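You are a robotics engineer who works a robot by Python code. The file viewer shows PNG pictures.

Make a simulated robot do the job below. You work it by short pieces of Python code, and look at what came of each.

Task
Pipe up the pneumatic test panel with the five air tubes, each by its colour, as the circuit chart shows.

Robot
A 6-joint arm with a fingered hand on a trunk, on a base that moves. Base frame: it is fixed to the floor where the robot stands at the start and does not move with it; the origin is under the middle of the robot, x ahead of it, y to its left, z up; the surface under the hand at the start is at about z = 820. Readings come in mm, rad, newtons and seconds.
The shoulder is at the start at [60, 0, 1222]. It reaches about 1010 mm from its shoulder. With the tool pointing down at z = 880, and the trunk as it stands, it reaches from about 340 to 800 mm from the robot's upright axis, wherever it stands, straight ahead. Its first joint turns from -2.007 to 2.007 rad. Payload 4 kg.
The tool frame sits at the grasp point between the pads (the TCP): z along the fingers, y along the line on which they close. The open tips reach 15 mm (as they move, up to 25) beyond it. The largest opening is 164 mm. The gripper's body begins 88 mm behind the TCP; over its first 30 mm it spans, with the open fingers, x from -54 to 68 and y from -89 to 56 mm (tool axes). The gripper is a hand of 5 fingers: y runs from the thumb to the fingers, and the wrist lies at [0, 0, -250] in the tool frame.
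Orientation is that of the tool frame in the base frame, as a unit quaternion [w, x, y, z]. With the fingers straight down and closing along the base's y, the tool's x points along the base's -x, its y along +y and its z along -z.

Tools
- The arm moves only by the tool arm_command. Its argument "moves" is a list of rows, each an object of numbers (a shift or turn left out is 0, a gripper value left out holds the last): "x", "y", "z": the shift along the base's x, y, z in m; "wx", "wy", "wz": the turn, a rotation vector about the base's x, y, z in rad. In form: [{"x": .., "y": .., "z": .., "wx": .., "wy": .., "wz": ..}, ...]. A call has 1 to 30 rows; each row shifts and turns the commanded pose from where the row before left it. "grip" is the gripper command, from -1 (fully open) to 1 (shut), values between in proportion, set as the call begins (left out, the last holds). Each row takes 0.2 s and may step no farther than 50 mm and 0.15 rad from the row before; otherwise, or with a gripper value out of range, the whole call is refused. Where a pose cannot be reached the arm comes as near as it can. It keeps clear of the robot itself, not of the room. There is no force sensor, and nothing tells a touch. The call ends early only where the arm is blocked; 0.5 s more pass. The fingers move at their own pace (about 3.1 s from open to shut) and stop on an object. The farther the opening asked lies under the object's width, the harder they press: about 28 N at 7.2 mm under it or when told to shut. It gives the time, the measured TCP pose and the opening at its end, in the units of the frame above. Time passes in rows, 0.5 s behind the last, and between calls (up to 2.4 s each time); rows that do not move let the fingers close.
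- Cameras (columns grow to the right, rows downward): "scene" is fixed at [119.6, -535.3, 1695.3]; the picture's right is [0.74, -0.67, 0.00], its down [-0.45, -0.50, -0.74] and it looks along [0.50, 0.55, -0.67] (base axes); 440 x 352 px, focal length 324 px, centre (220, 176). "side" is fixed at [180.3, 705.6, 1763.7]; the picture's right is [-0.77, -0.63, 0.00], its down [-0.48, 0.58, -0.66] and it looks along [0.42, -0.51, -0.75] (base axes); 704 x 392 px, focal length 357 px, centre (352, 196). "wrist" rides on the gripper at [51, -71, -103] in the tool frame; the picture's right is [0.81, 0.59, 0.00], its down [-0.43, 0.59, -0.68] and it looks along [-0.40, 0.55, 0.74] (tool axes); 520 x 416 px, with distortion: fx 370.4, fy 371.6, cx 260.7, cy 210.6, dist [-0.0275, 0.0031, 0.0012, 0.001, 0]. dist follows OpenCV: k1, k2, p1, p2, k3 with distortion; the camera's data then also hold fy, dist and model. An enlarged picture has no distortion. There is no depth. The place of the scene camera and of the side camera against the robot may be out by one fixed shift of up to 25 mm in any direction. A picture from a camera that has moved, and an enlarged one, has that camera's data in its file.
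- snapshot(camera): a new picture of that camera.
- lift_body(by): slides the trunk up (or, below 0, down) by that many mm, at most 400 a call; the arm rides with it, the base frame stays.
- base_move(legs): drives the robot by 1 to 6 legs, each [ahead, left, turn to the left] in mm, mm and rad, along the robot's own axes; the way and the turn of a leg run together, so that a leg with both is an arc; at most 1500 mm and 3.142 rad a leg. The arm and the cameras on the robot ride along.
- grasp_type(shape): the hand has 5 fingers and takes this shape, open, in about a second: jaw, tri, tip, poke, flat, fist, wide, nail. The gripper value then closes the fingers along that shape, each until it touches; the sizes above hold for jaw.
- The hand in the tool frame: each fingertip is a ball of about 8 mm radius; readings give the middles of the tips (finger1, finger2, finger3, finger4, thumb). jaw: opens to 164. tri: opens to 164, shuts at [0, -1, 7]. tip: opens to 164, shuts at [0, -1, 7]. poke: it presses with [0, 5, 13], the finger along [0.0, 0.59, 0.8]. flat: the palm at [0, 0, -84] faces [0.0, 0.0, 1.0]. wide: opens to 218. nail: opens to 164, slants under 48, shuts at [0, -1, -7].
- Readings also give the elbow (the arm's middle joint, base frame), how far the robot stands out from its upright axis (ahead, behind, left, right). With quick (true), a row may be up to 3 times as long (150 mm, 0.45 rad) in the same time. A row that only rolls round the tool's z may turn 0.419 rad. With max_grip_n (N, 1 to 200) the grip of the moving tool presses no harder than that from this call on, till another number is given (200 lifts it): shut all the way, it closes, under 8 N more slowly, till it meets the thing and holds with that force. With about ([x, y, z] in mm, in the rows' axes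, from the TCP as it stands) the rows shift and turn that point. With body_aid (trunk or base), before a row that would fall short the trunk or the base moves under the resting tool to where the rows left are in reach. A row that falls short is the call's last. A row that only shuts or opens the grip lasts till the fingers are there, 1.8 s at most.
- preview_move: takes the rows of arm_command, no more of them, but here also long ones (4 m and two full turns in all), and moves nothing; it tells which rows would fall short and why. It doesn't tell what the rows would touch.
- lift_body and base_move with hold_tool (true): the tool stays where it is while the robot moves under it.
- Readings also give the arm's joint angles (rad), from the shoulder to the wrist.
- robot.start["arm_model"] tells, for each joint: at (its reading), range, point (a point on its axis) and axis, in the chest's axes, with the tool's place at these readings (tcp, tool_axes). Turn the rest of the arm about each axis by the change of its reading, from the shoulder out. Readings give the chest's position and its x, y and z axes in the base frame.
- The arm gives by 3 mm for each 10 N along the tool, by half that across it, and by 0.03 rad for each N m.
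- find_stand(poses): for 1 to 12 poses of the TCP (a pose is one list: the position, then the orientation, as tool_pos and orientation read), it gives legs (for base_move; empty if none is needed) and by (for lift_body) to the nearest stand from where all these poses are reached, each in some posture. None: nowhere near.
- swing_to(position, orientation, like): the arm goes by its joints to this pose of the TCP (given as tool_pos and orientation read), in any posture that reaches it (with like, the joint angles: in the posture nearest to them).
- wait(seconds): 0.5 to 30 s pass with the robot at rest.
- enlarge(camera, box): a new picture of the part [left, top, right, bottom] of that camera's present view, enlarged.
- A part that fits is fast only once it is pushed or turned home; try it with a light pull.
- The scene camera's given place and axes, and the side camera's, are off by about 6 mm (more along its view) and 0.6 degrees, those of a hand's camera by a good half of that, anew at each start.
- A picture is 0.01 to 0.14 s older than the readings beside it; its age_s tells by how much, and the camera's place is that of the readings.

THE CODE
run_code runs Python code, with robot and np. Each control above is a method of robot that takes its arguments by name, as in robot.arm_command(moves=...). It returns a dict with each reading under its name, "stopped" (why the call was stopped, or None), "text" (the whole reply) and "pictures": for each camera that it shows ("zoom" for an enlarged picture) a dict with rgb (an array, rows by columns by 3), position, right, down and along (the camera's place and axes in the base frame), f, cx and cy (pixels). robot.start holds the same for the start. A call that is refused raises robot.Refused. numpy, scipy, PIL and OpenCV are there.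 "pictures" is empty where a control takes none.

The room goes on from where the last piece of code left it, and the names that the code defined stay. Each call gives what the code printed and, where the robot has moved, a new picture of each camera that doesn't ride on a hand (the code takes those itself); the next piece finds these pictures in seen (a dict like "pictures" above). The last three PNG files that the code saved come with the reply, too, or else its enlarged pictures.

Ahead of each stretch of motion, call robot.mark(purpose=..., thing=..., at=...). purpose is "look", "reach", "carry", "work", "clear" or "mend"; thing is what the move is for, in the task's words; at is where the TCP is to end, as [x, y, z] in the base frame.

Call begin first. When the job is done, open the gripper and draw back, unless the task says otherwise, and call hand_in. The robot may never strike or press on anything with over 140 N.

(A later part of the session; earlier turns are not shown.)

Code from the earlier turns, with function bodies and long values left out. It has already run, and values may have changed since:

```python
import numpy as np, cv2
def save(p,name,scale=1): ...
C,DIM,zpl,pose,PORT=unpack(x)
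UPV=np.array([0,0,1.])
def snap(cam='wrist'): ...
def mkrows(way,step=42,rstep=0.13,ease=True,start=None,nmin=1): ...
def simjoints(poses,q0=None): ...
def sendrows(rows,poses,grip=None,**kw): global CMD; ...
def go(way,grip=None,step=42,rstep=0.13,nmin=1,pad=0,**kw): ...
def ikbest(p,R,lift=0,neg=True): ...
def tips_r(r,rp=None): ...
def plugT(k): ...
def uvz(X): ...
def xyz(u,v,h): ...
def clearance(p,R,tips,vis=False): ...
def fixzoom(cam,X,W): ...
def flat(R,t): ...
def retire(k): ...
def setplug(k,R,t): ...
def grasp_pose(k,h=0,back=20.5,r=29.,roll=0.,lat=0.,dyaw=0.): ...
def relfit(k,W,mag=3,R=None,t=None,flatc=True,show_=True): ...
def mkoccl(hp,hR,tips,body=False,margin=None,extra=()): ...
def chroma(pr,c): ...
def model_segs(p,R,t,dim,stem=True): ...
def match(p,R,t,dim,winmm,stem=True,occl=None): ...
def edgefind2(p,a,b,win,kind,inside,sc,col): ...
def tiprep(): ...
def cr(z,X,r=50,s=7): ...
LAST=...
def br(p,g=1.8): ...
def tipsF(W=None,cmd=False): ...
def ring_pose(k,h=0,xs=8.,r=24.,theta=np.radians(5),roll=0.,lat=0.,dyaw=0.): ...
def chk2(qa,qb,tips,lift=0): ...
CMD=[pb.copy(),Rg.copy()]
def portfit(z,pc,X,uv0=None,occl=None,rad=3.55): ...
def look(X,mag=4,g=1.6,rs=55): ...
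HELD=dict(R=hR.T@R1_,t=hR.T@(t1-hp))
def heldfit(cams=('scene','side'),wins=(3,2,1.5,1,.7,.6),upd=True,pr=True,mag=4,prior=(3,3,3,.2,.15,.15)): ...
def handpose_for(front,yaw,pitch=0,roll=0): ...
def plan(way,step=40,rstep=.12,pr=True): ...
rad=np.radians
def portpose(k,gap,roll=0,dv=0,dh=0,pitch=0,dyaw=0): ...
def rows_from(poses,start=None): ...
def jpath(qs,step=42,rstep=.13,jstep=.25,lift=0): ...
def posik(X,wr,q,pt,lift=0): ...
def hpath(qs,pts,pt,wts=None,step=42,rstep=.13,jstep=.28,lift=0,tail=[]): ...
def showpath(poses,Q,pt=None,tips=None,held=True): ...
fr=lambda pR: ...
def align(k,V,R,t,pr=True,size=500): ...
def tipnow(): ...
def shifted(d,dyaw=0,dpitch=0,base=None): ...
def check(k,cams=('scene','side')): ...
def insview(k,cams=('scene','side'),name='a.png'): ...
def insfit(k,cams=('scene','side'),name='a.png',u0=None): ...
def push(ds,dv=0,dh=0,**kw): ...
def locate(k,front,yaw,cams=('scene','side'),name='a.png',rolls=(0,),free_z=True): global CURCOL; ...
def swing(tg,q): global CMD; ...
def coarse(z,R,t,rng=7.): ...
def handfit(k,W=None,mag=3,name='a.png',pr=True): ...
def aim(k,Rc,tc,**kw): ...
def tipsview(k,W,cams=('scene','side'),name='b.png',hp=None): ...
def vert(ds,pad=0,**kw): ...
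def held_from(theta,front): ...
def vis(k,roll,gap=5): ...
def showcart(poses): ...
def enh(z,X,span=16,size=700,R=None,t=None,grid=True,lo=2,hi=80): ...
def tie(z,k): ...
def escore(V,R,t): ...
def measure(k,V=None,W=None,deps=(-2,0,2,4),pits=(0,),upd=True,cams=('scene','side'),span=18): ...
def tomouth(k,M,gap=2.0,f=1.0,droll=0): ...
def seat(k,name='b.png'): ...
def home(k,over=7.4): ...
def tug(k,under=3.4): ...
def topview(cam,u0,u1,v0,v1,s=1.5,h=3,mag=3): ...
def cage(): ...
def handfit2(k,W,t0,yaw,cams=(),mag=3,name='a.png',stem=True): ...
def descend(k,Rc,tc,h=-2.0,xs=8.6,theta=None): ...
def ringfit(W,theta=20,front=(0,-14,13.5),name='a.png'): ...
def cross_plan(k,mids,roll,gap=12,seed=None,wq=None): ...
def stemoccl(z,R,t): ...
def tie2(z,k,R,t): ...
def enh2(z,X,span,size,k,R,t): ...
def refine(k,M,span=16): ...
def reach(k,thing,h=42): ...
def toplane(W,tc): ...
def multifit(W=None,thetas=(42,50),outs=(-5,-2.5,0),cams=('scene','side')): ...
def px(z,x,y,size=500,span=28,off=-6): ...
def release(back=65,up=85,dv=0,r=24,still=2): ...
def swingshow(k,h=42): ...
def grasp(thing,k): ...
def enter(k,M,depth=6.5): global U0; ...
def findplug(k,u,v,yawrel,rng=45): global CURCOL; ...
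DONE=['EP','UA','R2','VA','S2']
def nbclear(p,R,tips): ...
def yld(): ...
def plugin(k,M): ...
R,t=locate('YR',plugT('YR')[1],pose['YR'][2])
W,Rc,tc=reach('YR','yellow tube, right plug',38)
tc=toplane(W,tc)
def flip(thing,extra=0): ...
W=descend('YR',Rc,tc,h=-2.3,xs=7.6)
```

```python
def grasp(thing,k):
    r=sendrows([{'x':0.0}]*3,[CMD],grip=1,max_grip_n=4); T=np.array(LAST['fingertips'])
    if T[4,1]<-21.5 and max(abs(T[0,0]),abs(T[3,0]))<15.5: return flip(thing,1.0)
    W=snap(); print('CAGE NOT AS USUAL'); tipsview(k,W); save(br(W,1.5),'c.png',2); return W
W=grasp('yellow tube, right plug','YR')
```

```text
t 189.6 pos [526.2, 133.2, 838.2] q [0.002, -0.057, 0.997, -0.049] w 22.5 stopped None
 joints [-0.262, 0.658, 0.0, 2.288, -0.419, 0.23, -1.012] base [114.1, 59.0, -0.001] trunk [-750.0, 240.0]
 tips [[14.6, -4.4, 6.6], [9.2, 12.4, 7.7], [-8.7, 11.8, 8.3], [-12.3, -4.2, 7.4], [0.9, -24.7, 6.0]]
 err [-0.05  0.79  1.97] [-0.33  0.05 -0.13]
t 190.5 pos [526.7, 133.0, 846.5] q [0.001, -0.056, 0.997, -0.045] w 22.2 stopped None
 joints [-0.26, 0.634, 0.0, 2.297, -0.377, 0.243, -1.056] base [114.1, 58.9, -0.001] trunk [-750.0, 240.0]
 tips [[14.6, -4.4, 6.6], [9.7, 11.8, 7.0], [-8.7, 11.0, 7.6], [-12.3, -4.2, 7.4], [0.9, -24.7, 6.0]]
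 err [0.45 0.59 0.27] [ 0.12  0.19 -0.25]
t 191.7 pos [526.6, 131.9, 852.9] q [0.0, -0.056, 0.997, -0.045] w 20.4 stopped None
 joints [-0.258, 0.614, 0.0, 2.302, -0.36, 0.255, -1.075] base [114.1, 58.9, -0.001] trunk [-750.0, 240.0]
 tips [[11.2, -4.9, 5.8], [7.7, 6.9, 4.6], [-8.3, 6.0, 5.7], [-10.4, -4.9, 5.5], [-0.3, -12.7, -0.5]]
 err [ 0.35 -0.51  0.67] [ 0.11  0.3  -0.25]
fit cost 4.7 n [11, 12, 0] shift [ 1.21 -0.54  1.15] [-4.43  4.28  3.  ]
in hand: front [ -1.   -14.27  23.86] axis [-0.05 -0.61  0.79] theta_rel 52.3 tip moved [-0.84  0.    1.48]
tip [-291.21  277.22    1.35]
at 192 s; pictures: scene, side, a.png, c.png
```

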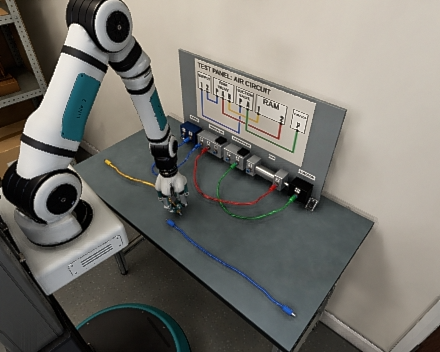

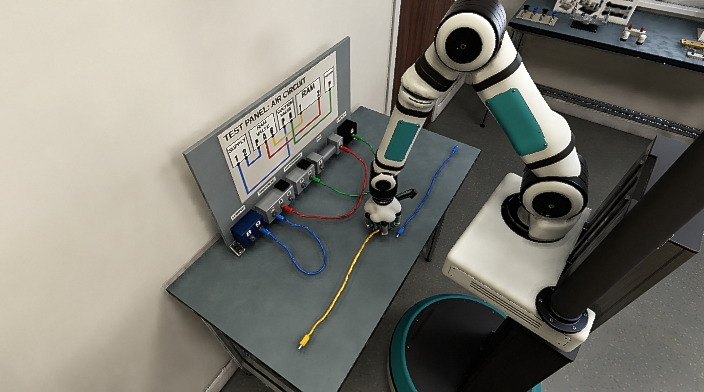

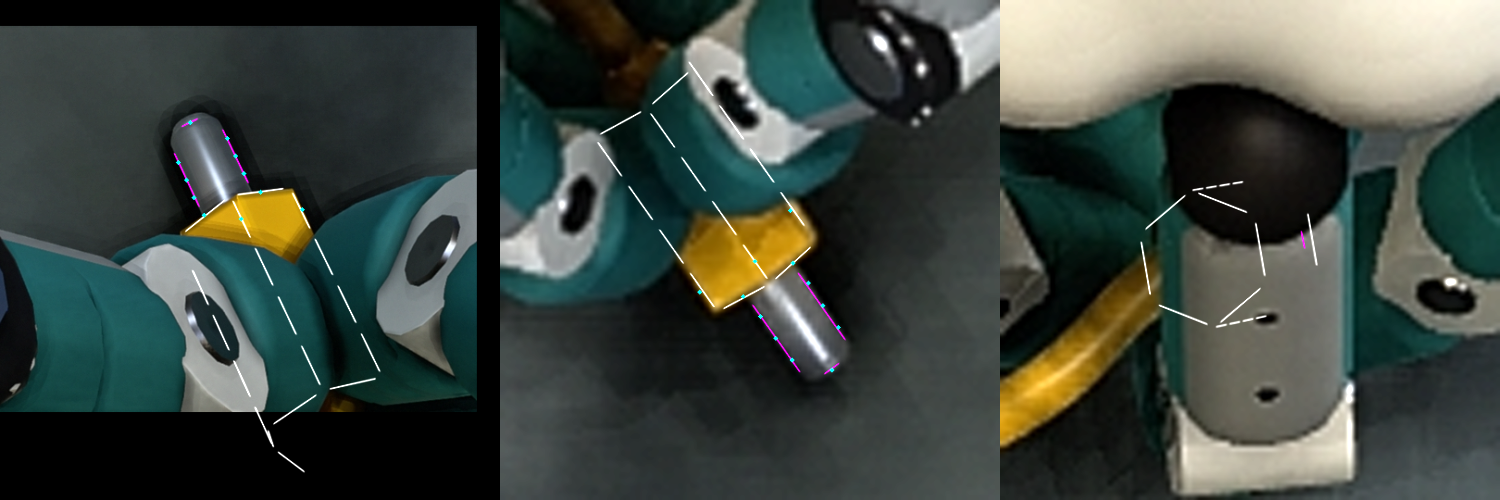

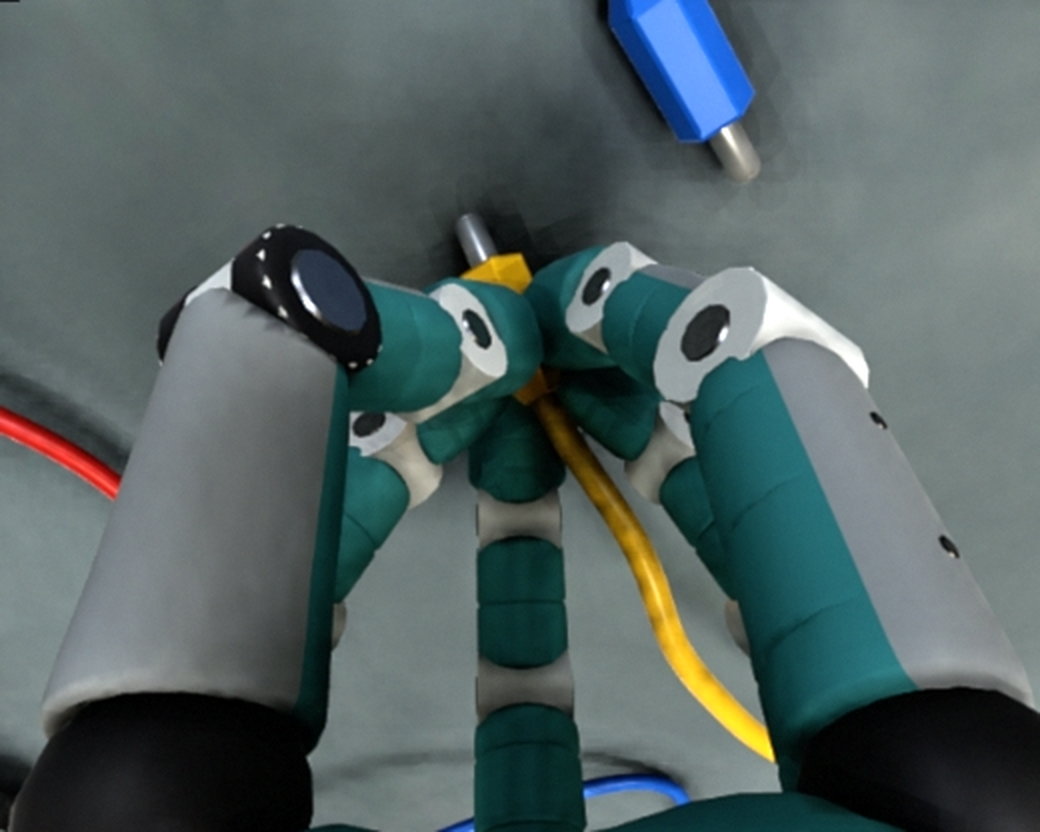

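```python
HELD.update(held_from(rad(51),[-1,-13.5,24.5]))
for ro in(8,11):
    p,R=portpose('R1',-12.9,roll=rad(ro)); print(ro,ikbest(p,R,neg=True)[4:],clearance(p,R,LAST['fingertips']),clearance(p,R,tips_r(24)),nbclear(p,R,tips_r(24)),vis('R1',rad(ro)))
rows,poses=cross_plan('R1',[xyz(-255,258,85),xyz(-165,225,108)],rad(10))
```

```text
8 [-0.42 -0.65 -2.83] (12.2, 11, 37.4) (4.8, 14, 26.7) {'UA': (np.float64(17.8), np.float64(16.3))} [(6, 1), (7, 3)]
11 [-0.49 -0.67 -2.74] (12.2, 11, 36.5) (4.6, 14, 25.6) {'UA': (np.float64(19.8), np.float64(16.5))} [(3, 1), (7, 3)]
[-291.  287.   29.] [-84.  46.] [-0.32  0.3  -1.11] (241.7, 9, 37.6)
[-281.  278.   61.] [-75.  47.] [-0.29  0.27 -1.27] (241.8, 9, 69.9)
[-265.  264.   78.] [-65.  46.] [-0.28  0.21 -1.43] (236.9, 9, 86.5)
[-251.  256.   87.] [-55.  44.] [-0.26  0.14 -1.58] (232.9, 9, 94.1)
[-238.  249.   93.] [-47.  42.] [-0.26  0.07 -1.73] (226.4, 10, 98.9)
[-223.  243.   98.] [-39.  38.] [-0.25 -0.   -1.87] (217.8, 10, 102.7)
[-208.  238.  102.] [-33.  34.] [-0.24 -0.08 -2.  ] (208.8, 10, 105.0)
[-193.  232.  105.] [-27.  30.] [-0.24 -0.15 -2.14] (199.5, 10, 106.1)
[-178.  228.  107.] [-22.  26.] [-0.23 -0.23 -2.27] (189.7, 10, 106.0)
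[-163.  225.  108.] [-17.  22.] [-0.23 -0.31 -2.4 ] (178.0, 11, 104.6)
[-147.  221.  106.] [-12.  17.] [-0.23 -0.39 -2.53] (163.3, 11, 99.5)
[-129.  218.   99.] [-8. 13.] [-0.22 -0.48 -2.65] (145.1, 11, 90.5)
[-106.  214.   88.] [-4.  9.] [-0.22 -0.57 -2.77] (120.7, 11, 76.9)
[-74. 209.  73.] [-1.  4.] [-0.22 -0.66 -2.85] (85.7, 11, 58.3)
[-40. 207.  61.] [3. 1.] [-0.35 -0.7  -2.83] (52.2, 11, 43.5)
[-25. 207.  55.] [7. 0.] [-0.45 -0.71 -2.8 ] (37.1, 11, 36.8)
every row is in reach
fingertips at the last pose, as now bent (base frame): [[785.0, 54.0, 877.0], [776.0, 58.0, 869.0], [775.0, 74.0, 872.0], [782.0
at 194 s; pictures: scene, side
```

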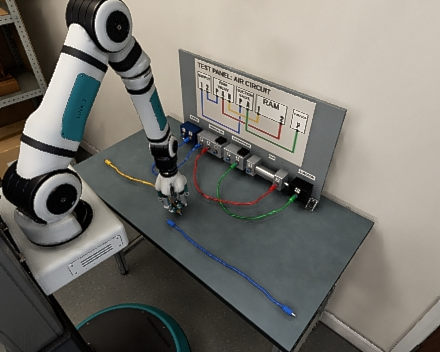

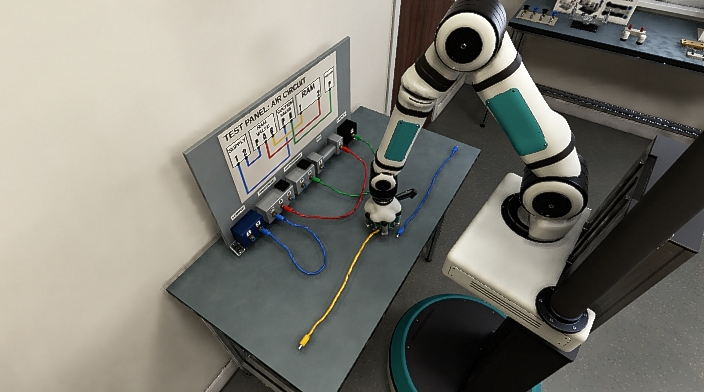

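```python
THING='yellow tube, plug into Ram 1'
W0=snap()
robot.mark(purpose='carry',thing='yellow tube, plug for Ram 1',at=[float(x) for x in poses[-1][0]])
r=sendrows(rows,poses)
M=measure('R1',deps=(-3,-1.5,0,1.5,3)); save(M['W'],'c.png',2); save(topview('side',-440,30,-260,820,1.4),'b.png')
```

```text
t 199.7 pos [775.8, 62.3, 878.9] q [-0.373, 0.649, -0.624, 0.225] w 16.4 stopped None
 joints [0.117, 0.862, 0.0, 2.07, -0.459, -0.712, -2.801] base [114.1, 58.9, -0.001] trunk [-750.0, 240.0]
 tips [[11.1, -5.1, 6.7], [9.5, 5.8, 5.7], [-9.3, 5.9, 7.3], [-10.0, -5.6, 6.1], [-0.5, -10.7, 0.1]]
 err [-0.1  -1.66  0.09] [-0.02  0.06  0.25]
  start -3 0 score [29.  10.5 15.6] d [10.75  2.    0.98] yaw,pitch 0.7 2.6
  start -1.5 0 score [29.3 10.2 10.8] d [10.56  1.82  1.21] yaw,pitch 0.8 2.3
  start 0 0 score [27.1 10.7 25. ] d [10.03  1.26  2.04] yaw,pitch 1.1 1.8
  start 1.5 0 score [27.1 10.6 25. ] d [10.03  1.26  2.05] yaw,pitch 1.1 1.8
  start 3 0 score [29.3 10.7  9.7] d [ 8.05 -0.59  5.01] yaw,pitch 0.7 0.7
tied [([1.3, -1.1, 0.1], np.float64(0.97), 40), None, ([-0.0, -0.0, -0.0], np.float64(0.93), 40)]
in hand [ -0.94 -13.88  26.55] [-0.01 -0.6   0.8 ] theta 53.0
hole-tip (u,v,h) [10.03  1.26  2.04] dyaw 1.1 pitch 1.8
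at 200 s; pictures: scene, side, a.png, c.png, b.png
```

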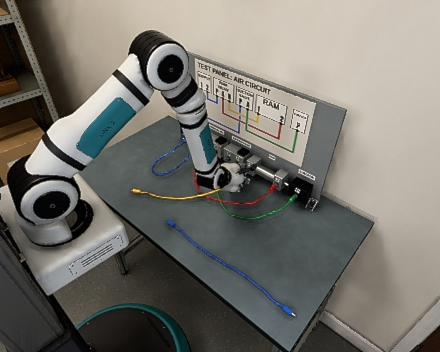

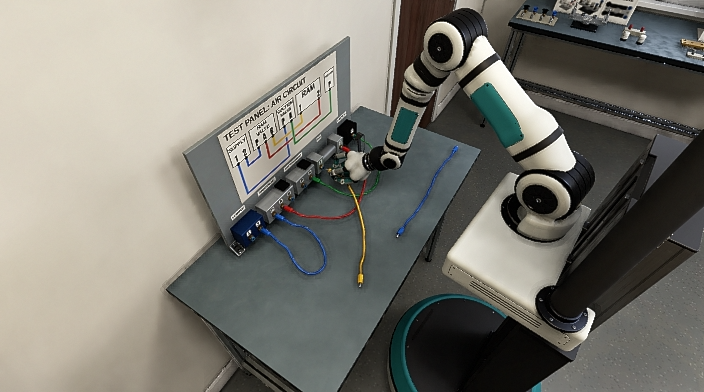

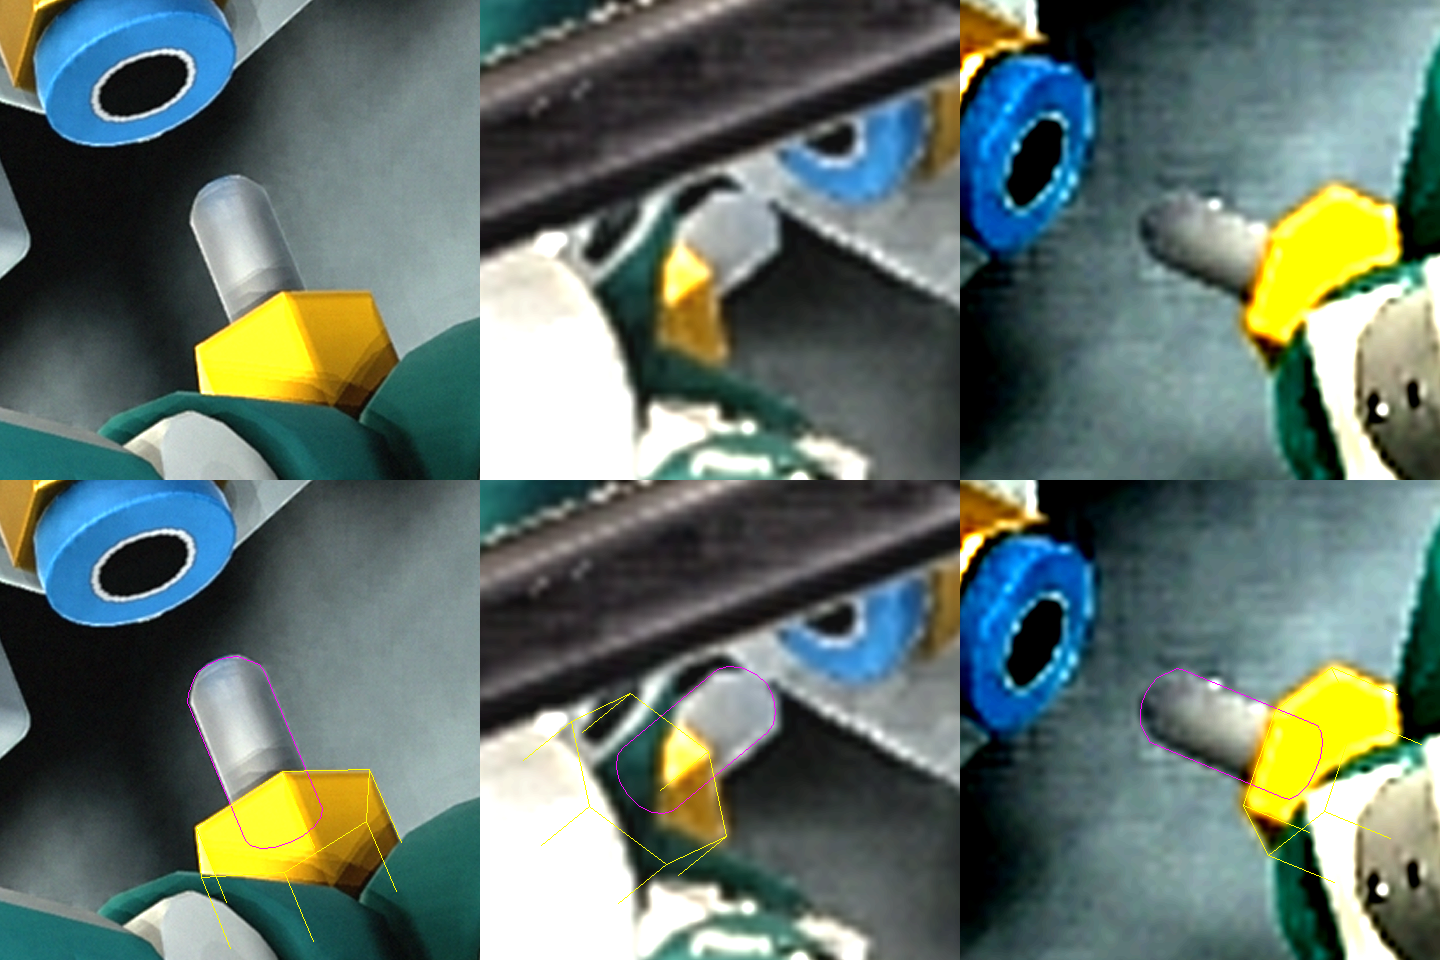

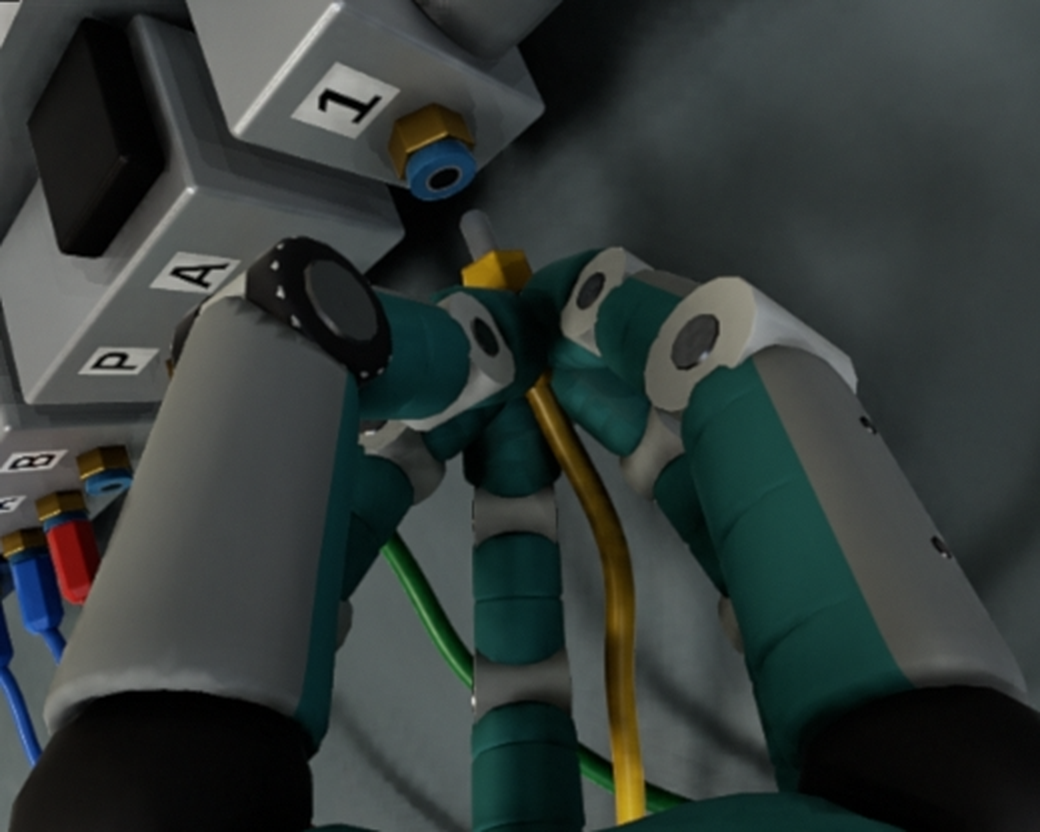

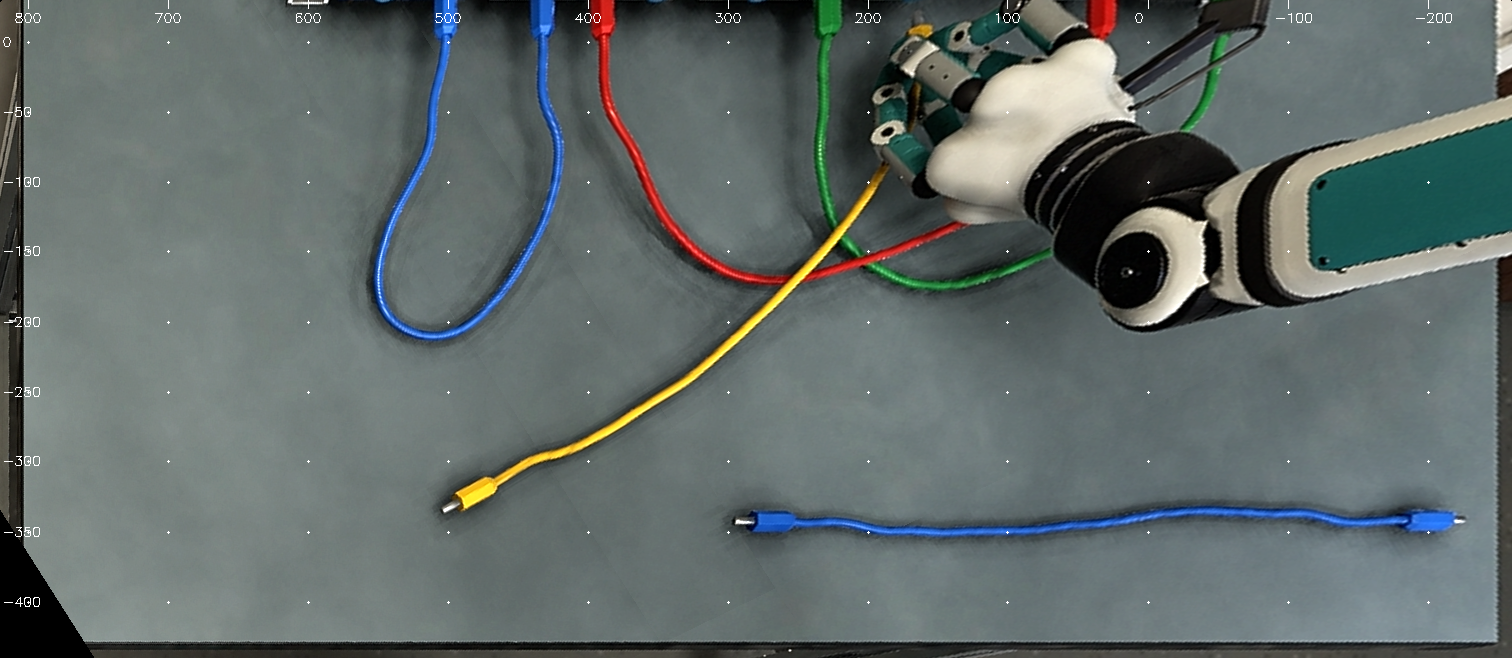

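```python
tg=tomouth('R1',M,f=.8,gap=3)
rows,poses=mkrows([tg],nmin=2); Q,m=simjoints(poses); print(Q[-1],m)
```

```text
joints [-0.41 -0.73 -2.82] home [-0.42 -0.69 -2.79] retreat [-0.47 -0.69 -2.77] clear home (13.4, 11, 38.1) (7.4, 14, 26.3)
[ 0.1   0.88  0.    2.05 -0.41 -0.73 -2.82  0.  ] [1.85 1.19 0.51 2.43 0.68 0.18]
at 200 s; pictures: none, as the robot has not moved
```

```python
robot.mark(purpose='carry',thing=THING,at=[float(x) for x in tg[0]])
r=go([tg],nmin=2)
M=measure('R1',deps=(-3,-1.5,0,1.5)); M=refine('R1',M)
```

```text
t 200.5 pos [782.7, 66.7, 879.7] q [-0.378, 0.64, -0.626, 0.236] w 16.7 stopped None
 joints [0.103, 0.876, 0.0, 2.059, -0.41, -0.735, -2.822] base [114.1, 58.9, -0.001] trunk [-750.0, 240.0]
 tips [[11.3, -5.1, 6.7], [9.5, 5.8, 5.7], [-9.3, 5.9, 7.3], [-10.0, -5.6, 6.1], [-0.5, -10.7, 0.1]]
 err [ 0.21  0.03 -0.1 ] [-0.16  0.16 -0.  ]
  start -3 0 score [28.5  8.   8.8] d [ 4.48  1.93 -1.29] yaw,pitch -0.5 1.5
  start -1.5 0 score [28.5  9.   7.9] d [ 4.25  1.76 -1.  ] yaw,pitch -0.6 1.2
  start 0 0 score [28.4 13.4 16.5] d [ 3.57  1.14 -0.  ] yaw,pitch -0.7 1.0
  start 1.5 0 score [28.2 13.7 23.5] d [2.85 0.49 0.97] yaw,pitch -0.5 0.2
tied [([0.0, -0.9, -0.6], np.float64(0.99), 40), None, ([-0.0, -0.0, 0.0], np.float64(0.94), 40)]
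in hand [ -1.18 -13.69  27.56] [ 0.   -0.61  0.79] theta 52.4
hole-tip (u,v,h) [2.85 0.49 0.97] dyaw -0.5 pitch 0.2
  retie [0.01 0.   0.01] 1.01 31
refined hole-tip [2.81 0.47 0.99] dyaw -0.6 pitch 0.1 [28.1 13.7 23.6]
at 201 s; pictures: scene, side, a.png
```

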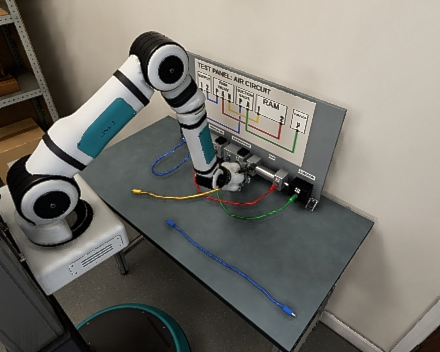

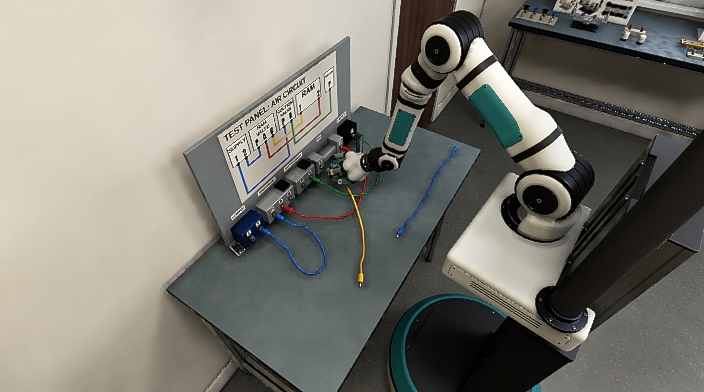

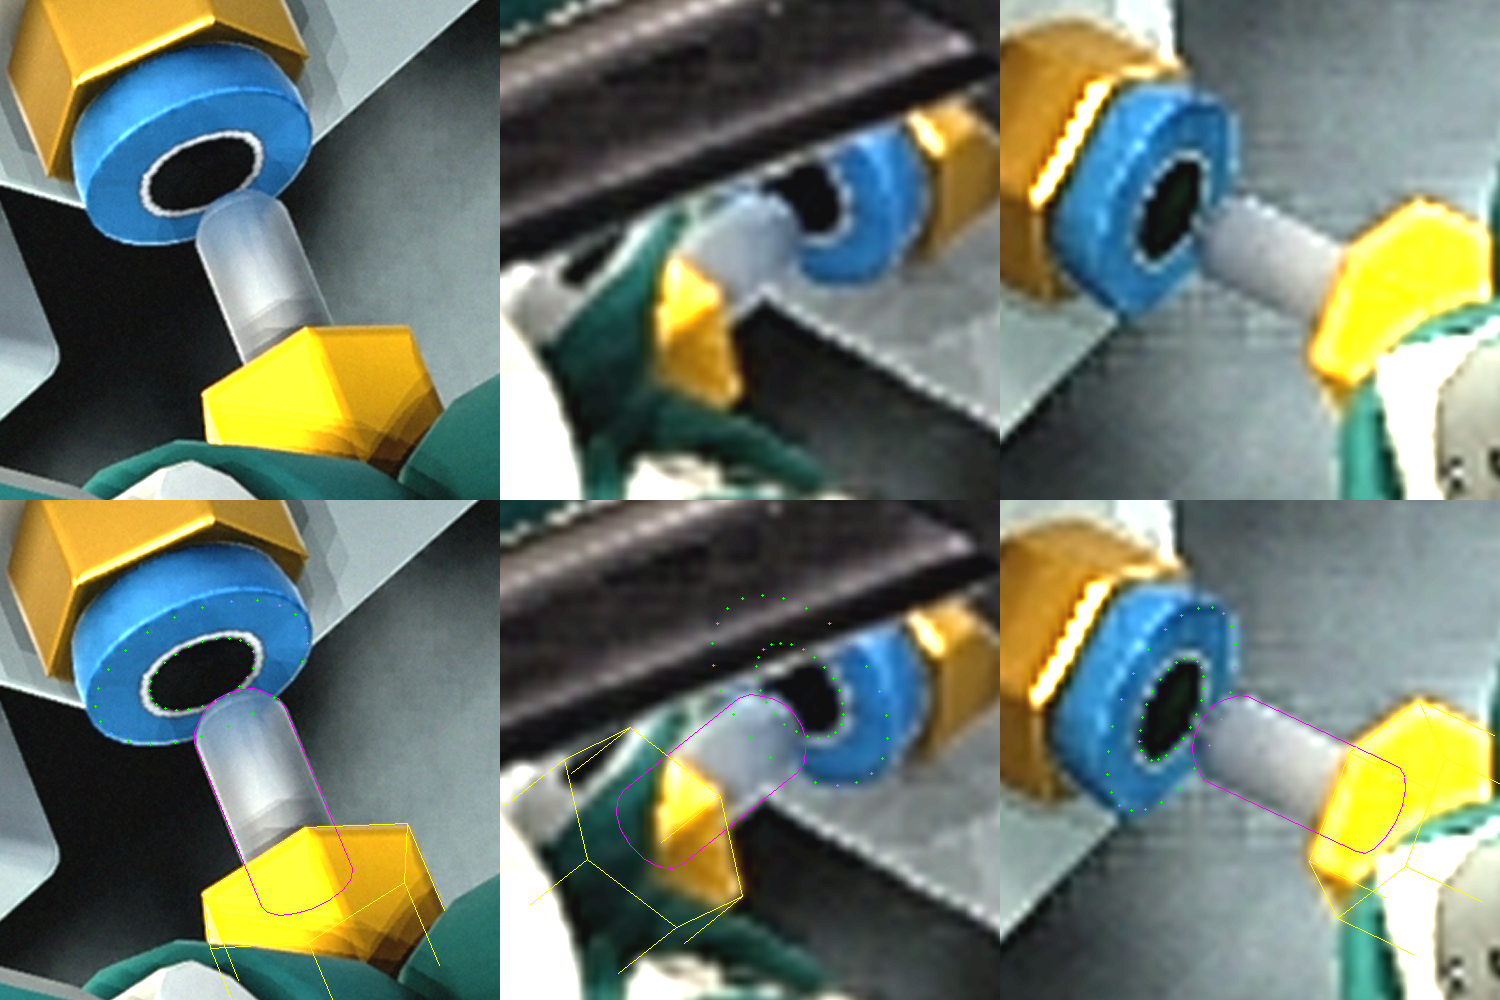

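```python
M=measure('R1',deps=(-1,0,1,2)); M=refine('R1',M)
```

```text
start -1 0 score [28.3 13.4 15.1] d [ 3.6   1.16 -0.03] yaw,pitch -0.7 1.0
  start 0 0 score [28.1 13.7 23.5] d [2.88 0.5  0.94] yaw,pitch -0.5 0.2
  start 1 0 score [28.1 13.7 23.4] d [2.87 0.5  0.94] yaw,pitch -0.6 0.2
  start 2 0 score [28.1 13.7 23.4] d [2.86 0.5  0.94] yaw,pitch -0.6 0.1
tied [([0.0, -0.9, -0.6], np.float64(0.99), 40), None, ([-0.0, -0.1, 0.0], np.float64(0.94), 40)]
in hand [ -1.16 -13.7   27.52] [ 0.   -0.61  0.79] theta 52.4
hole-tip (u,v,h) [2.88 0.5  0.94] dyaw -0.5 pitch 0.2
  retie [ 0.01 -0.    0.01] 1.01 31
refined hole-tip [2.82 0.47 0.99] dyaw -0.6 pitch 0.1 [28.  13.7 23.5]
at 201 s; pictures: a.png
```

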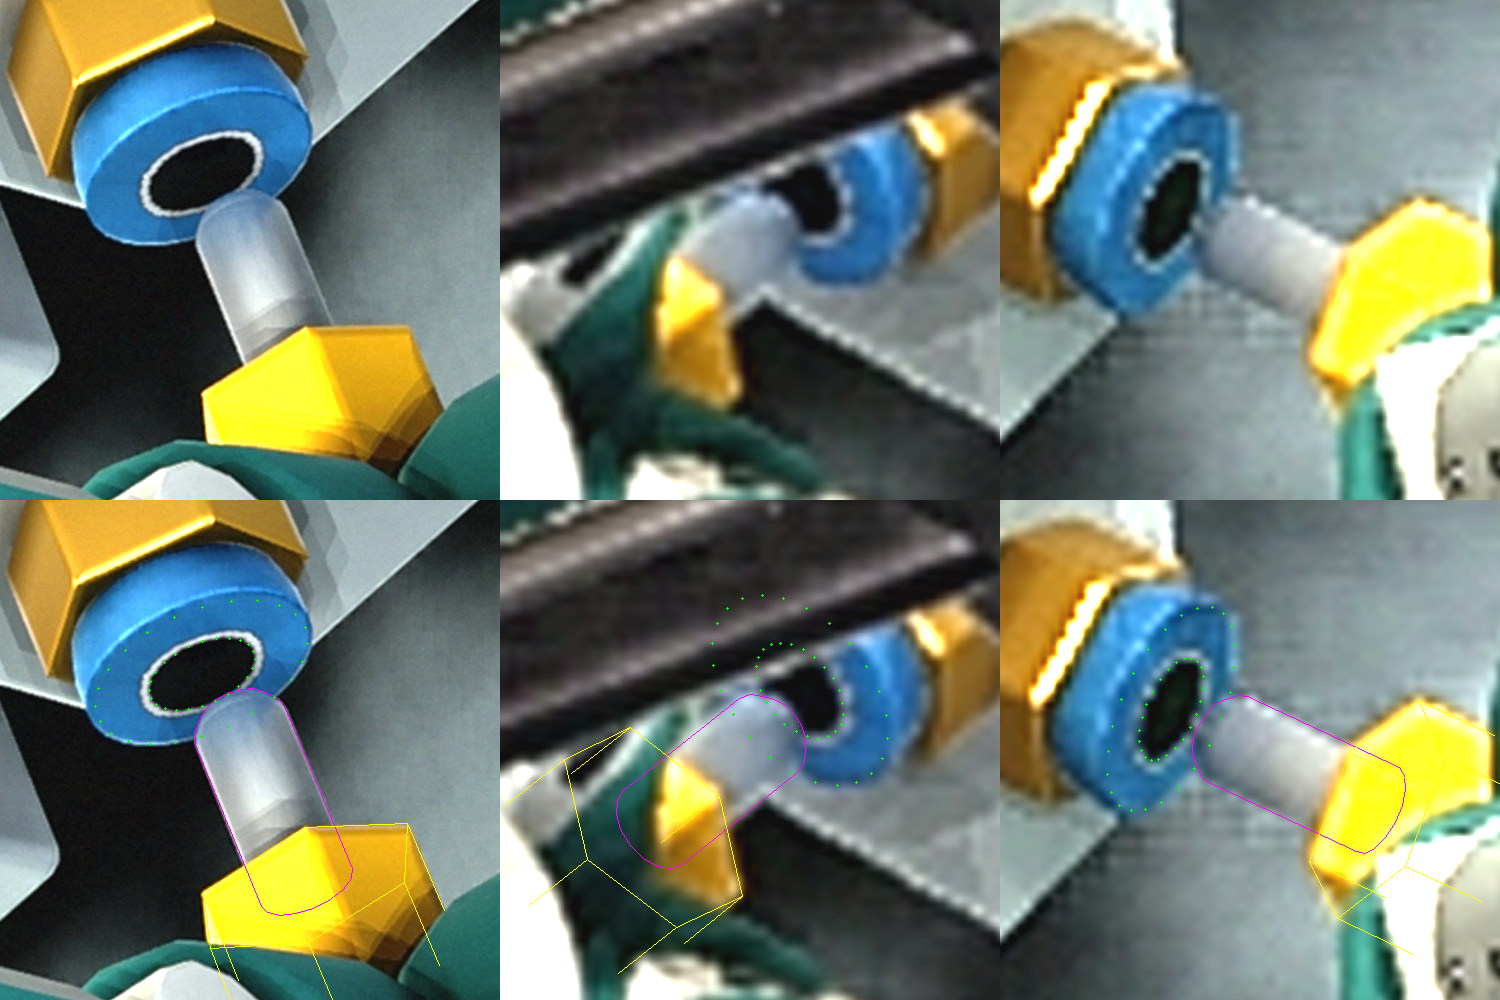

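```python
plugin('R1',M)
```

```text
t 201.8 pos [790.6, 67.8, 880.2] q [-0.377, 0.64, -0.626, 0.235] w 16.4 stopped None
 joints [0.096, 0.876, 0.0, 2.037, -0.414, -0.71, -2.81] base [114.1, 58.9, -0.001] trunk [-750.0, 240.0]
 tips [[9.8, -4.5, 7.4], [9.5, 5.8, 5.7], [-9.3, 5.9, 7.3], [-10.0, -5.6, 6.1], [-0.5, -10.7, 0.1]]
 err [-1.09 -0.44 -0.59] [-0.16  0.3   0.02]
 in hand shift (plug axes) [-0.31 -0.18 -0.08] commanded past contact -6.4 yield 1.1
t 203.1 pos [799.0, 68.5, 880.4] q [-0.377, 0.641, -0.627, 0.233] w 16.4 stopped None
 joints [0.093, 0.887, 0.0, 2.005, -0.421, -0.686, -2.796] base [114.0, 58.9, -0.001] trunk [-750.0, 240.0]
 tips [[9.8, -4.5, 7.4], [9.5, 5.8, 5.7], [-9.3, 5.9, 7.3], [-10.0, -5.6, 6.1], [-0.3, -9.1, 0.5]]
 err [-6.4  -1.36 -0.39] [-0.03  0.52  0.1 ]
 in hand shift (plug axes) [-0.76 -0.18 -0.06] commanded past contact 7.4 yield 6.5
t 203.8 pos [798.8, 68.5, 880.7] q [-0.378, 0.64, -0.625, 0.238] w 15.9 stopped None
 joints [0.093, 0.883, 0.0, 2.021, -0.41, -0.707, -2.808] base [114.5, 59.0, -0.001] trunk [-750.0, 240.0]
 tips [[9.8, -4.5, 7.4], [8.4, 6.4, 5.6], [-9.3, 5.9, 7.3], [-10.0, -5.6, 6.1], [-0.3, -9.9, -0.5]]
 err [ 4.13 -0.09 -0.09] [-0.33 -0.03 -0.02]
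 in hand shift (plug axes) [ 0.04 -0.51 -0.18] commanded past contact -3.4 yield -4.1
at 204 s; pictures: scene, side, c.png, a.png, b.png
```

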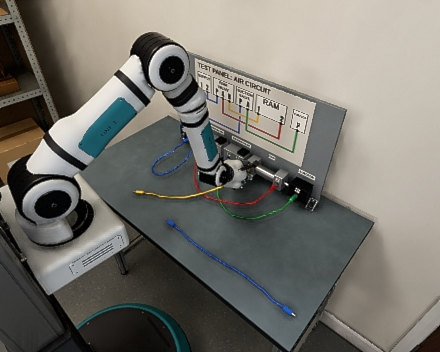

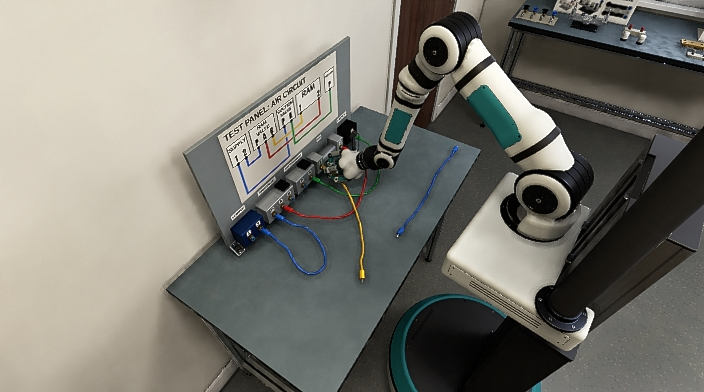

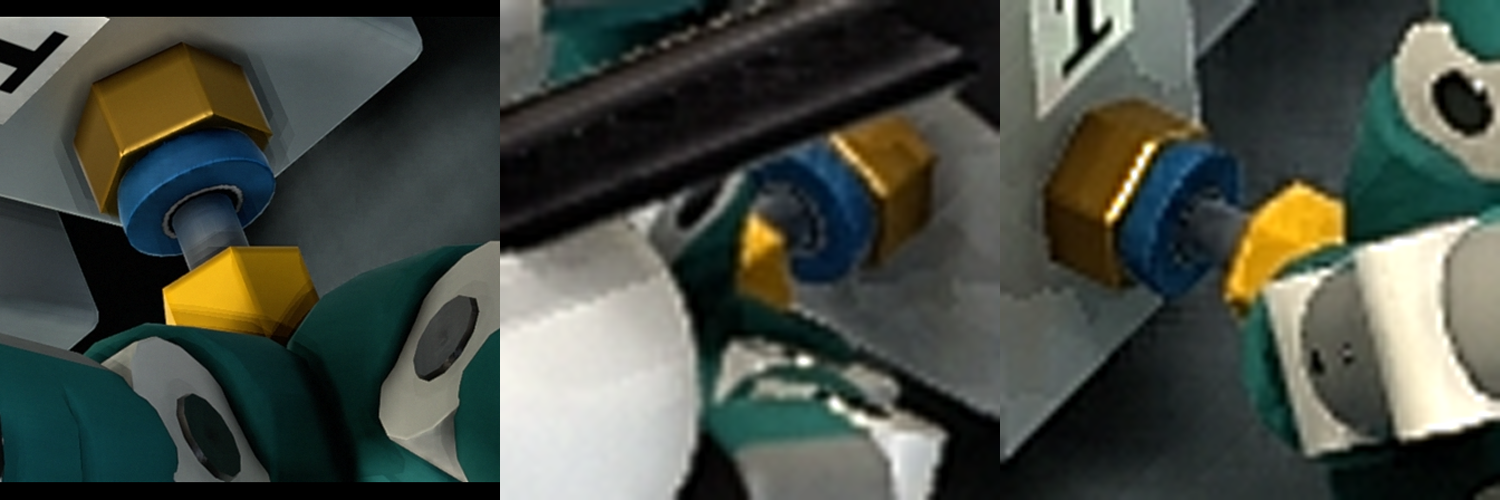

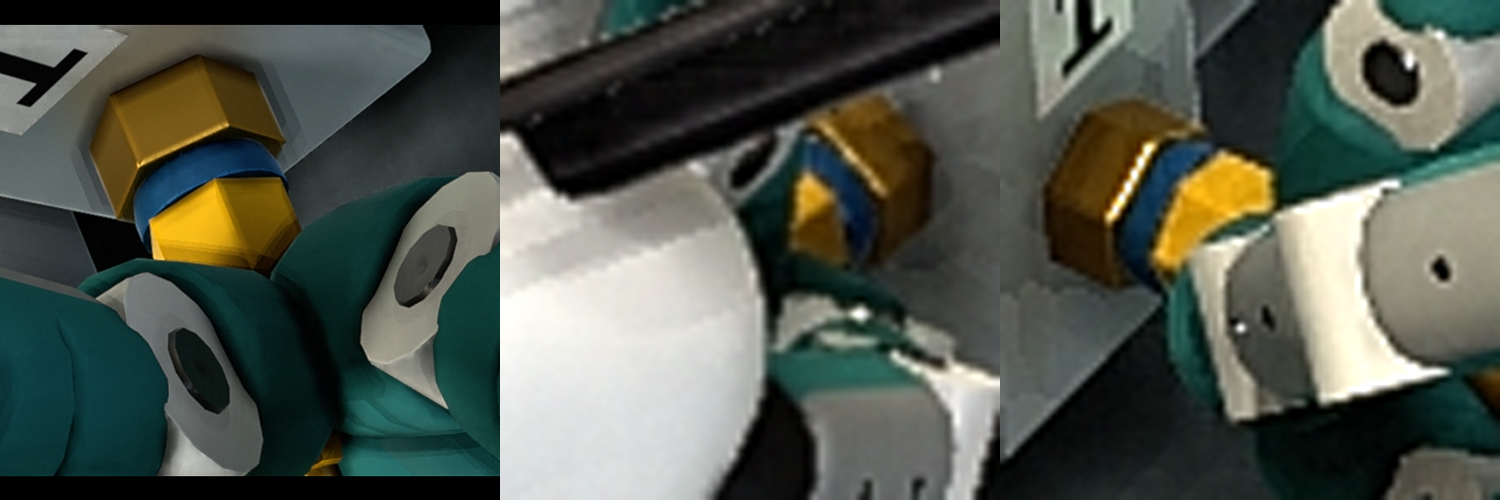

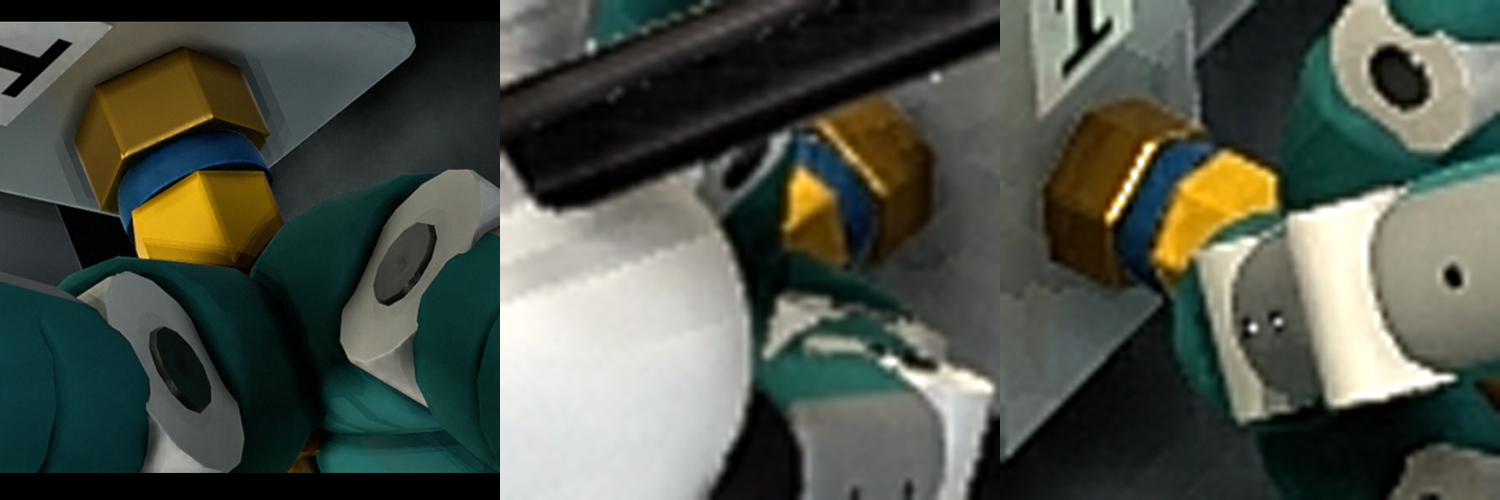

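```python
r=release(70,95,0); DONE.append('R1')
W,V=insview('R1',name='a.png')
save(np.hstack([topview('side',-430,20,150,700,1.4),topview('scene',-430,20,150,700,1.4)]),'b.png')
```

```text
margins [1.78 0.87 0.25 2.32 0.69 0.19]
t 206.5 pos [726.9, 45.0, 976.1] q [-0.378, 0.64, -0.625, 0.236] w 31.4 stopped None
 joints [0.173, 0.539, 0.0, 2.318, -0.539, -0.672, -2.744] base [114.1, 58.9, -0.001] trunk [-750.0, 240.0]
 tips [[23.2, -8.7, 6.2], [13.8, 20.4, 6.8], [-13.5, 20.3, 7.2], [-23.0, -7.6, 7.4], [0.0, -24.2, 6.9]]
 err [-0.05 -0.27  1.53] [-0.19  0.11  0.07]
at 207 s; pictures: scene, side, a.png, b.png
```

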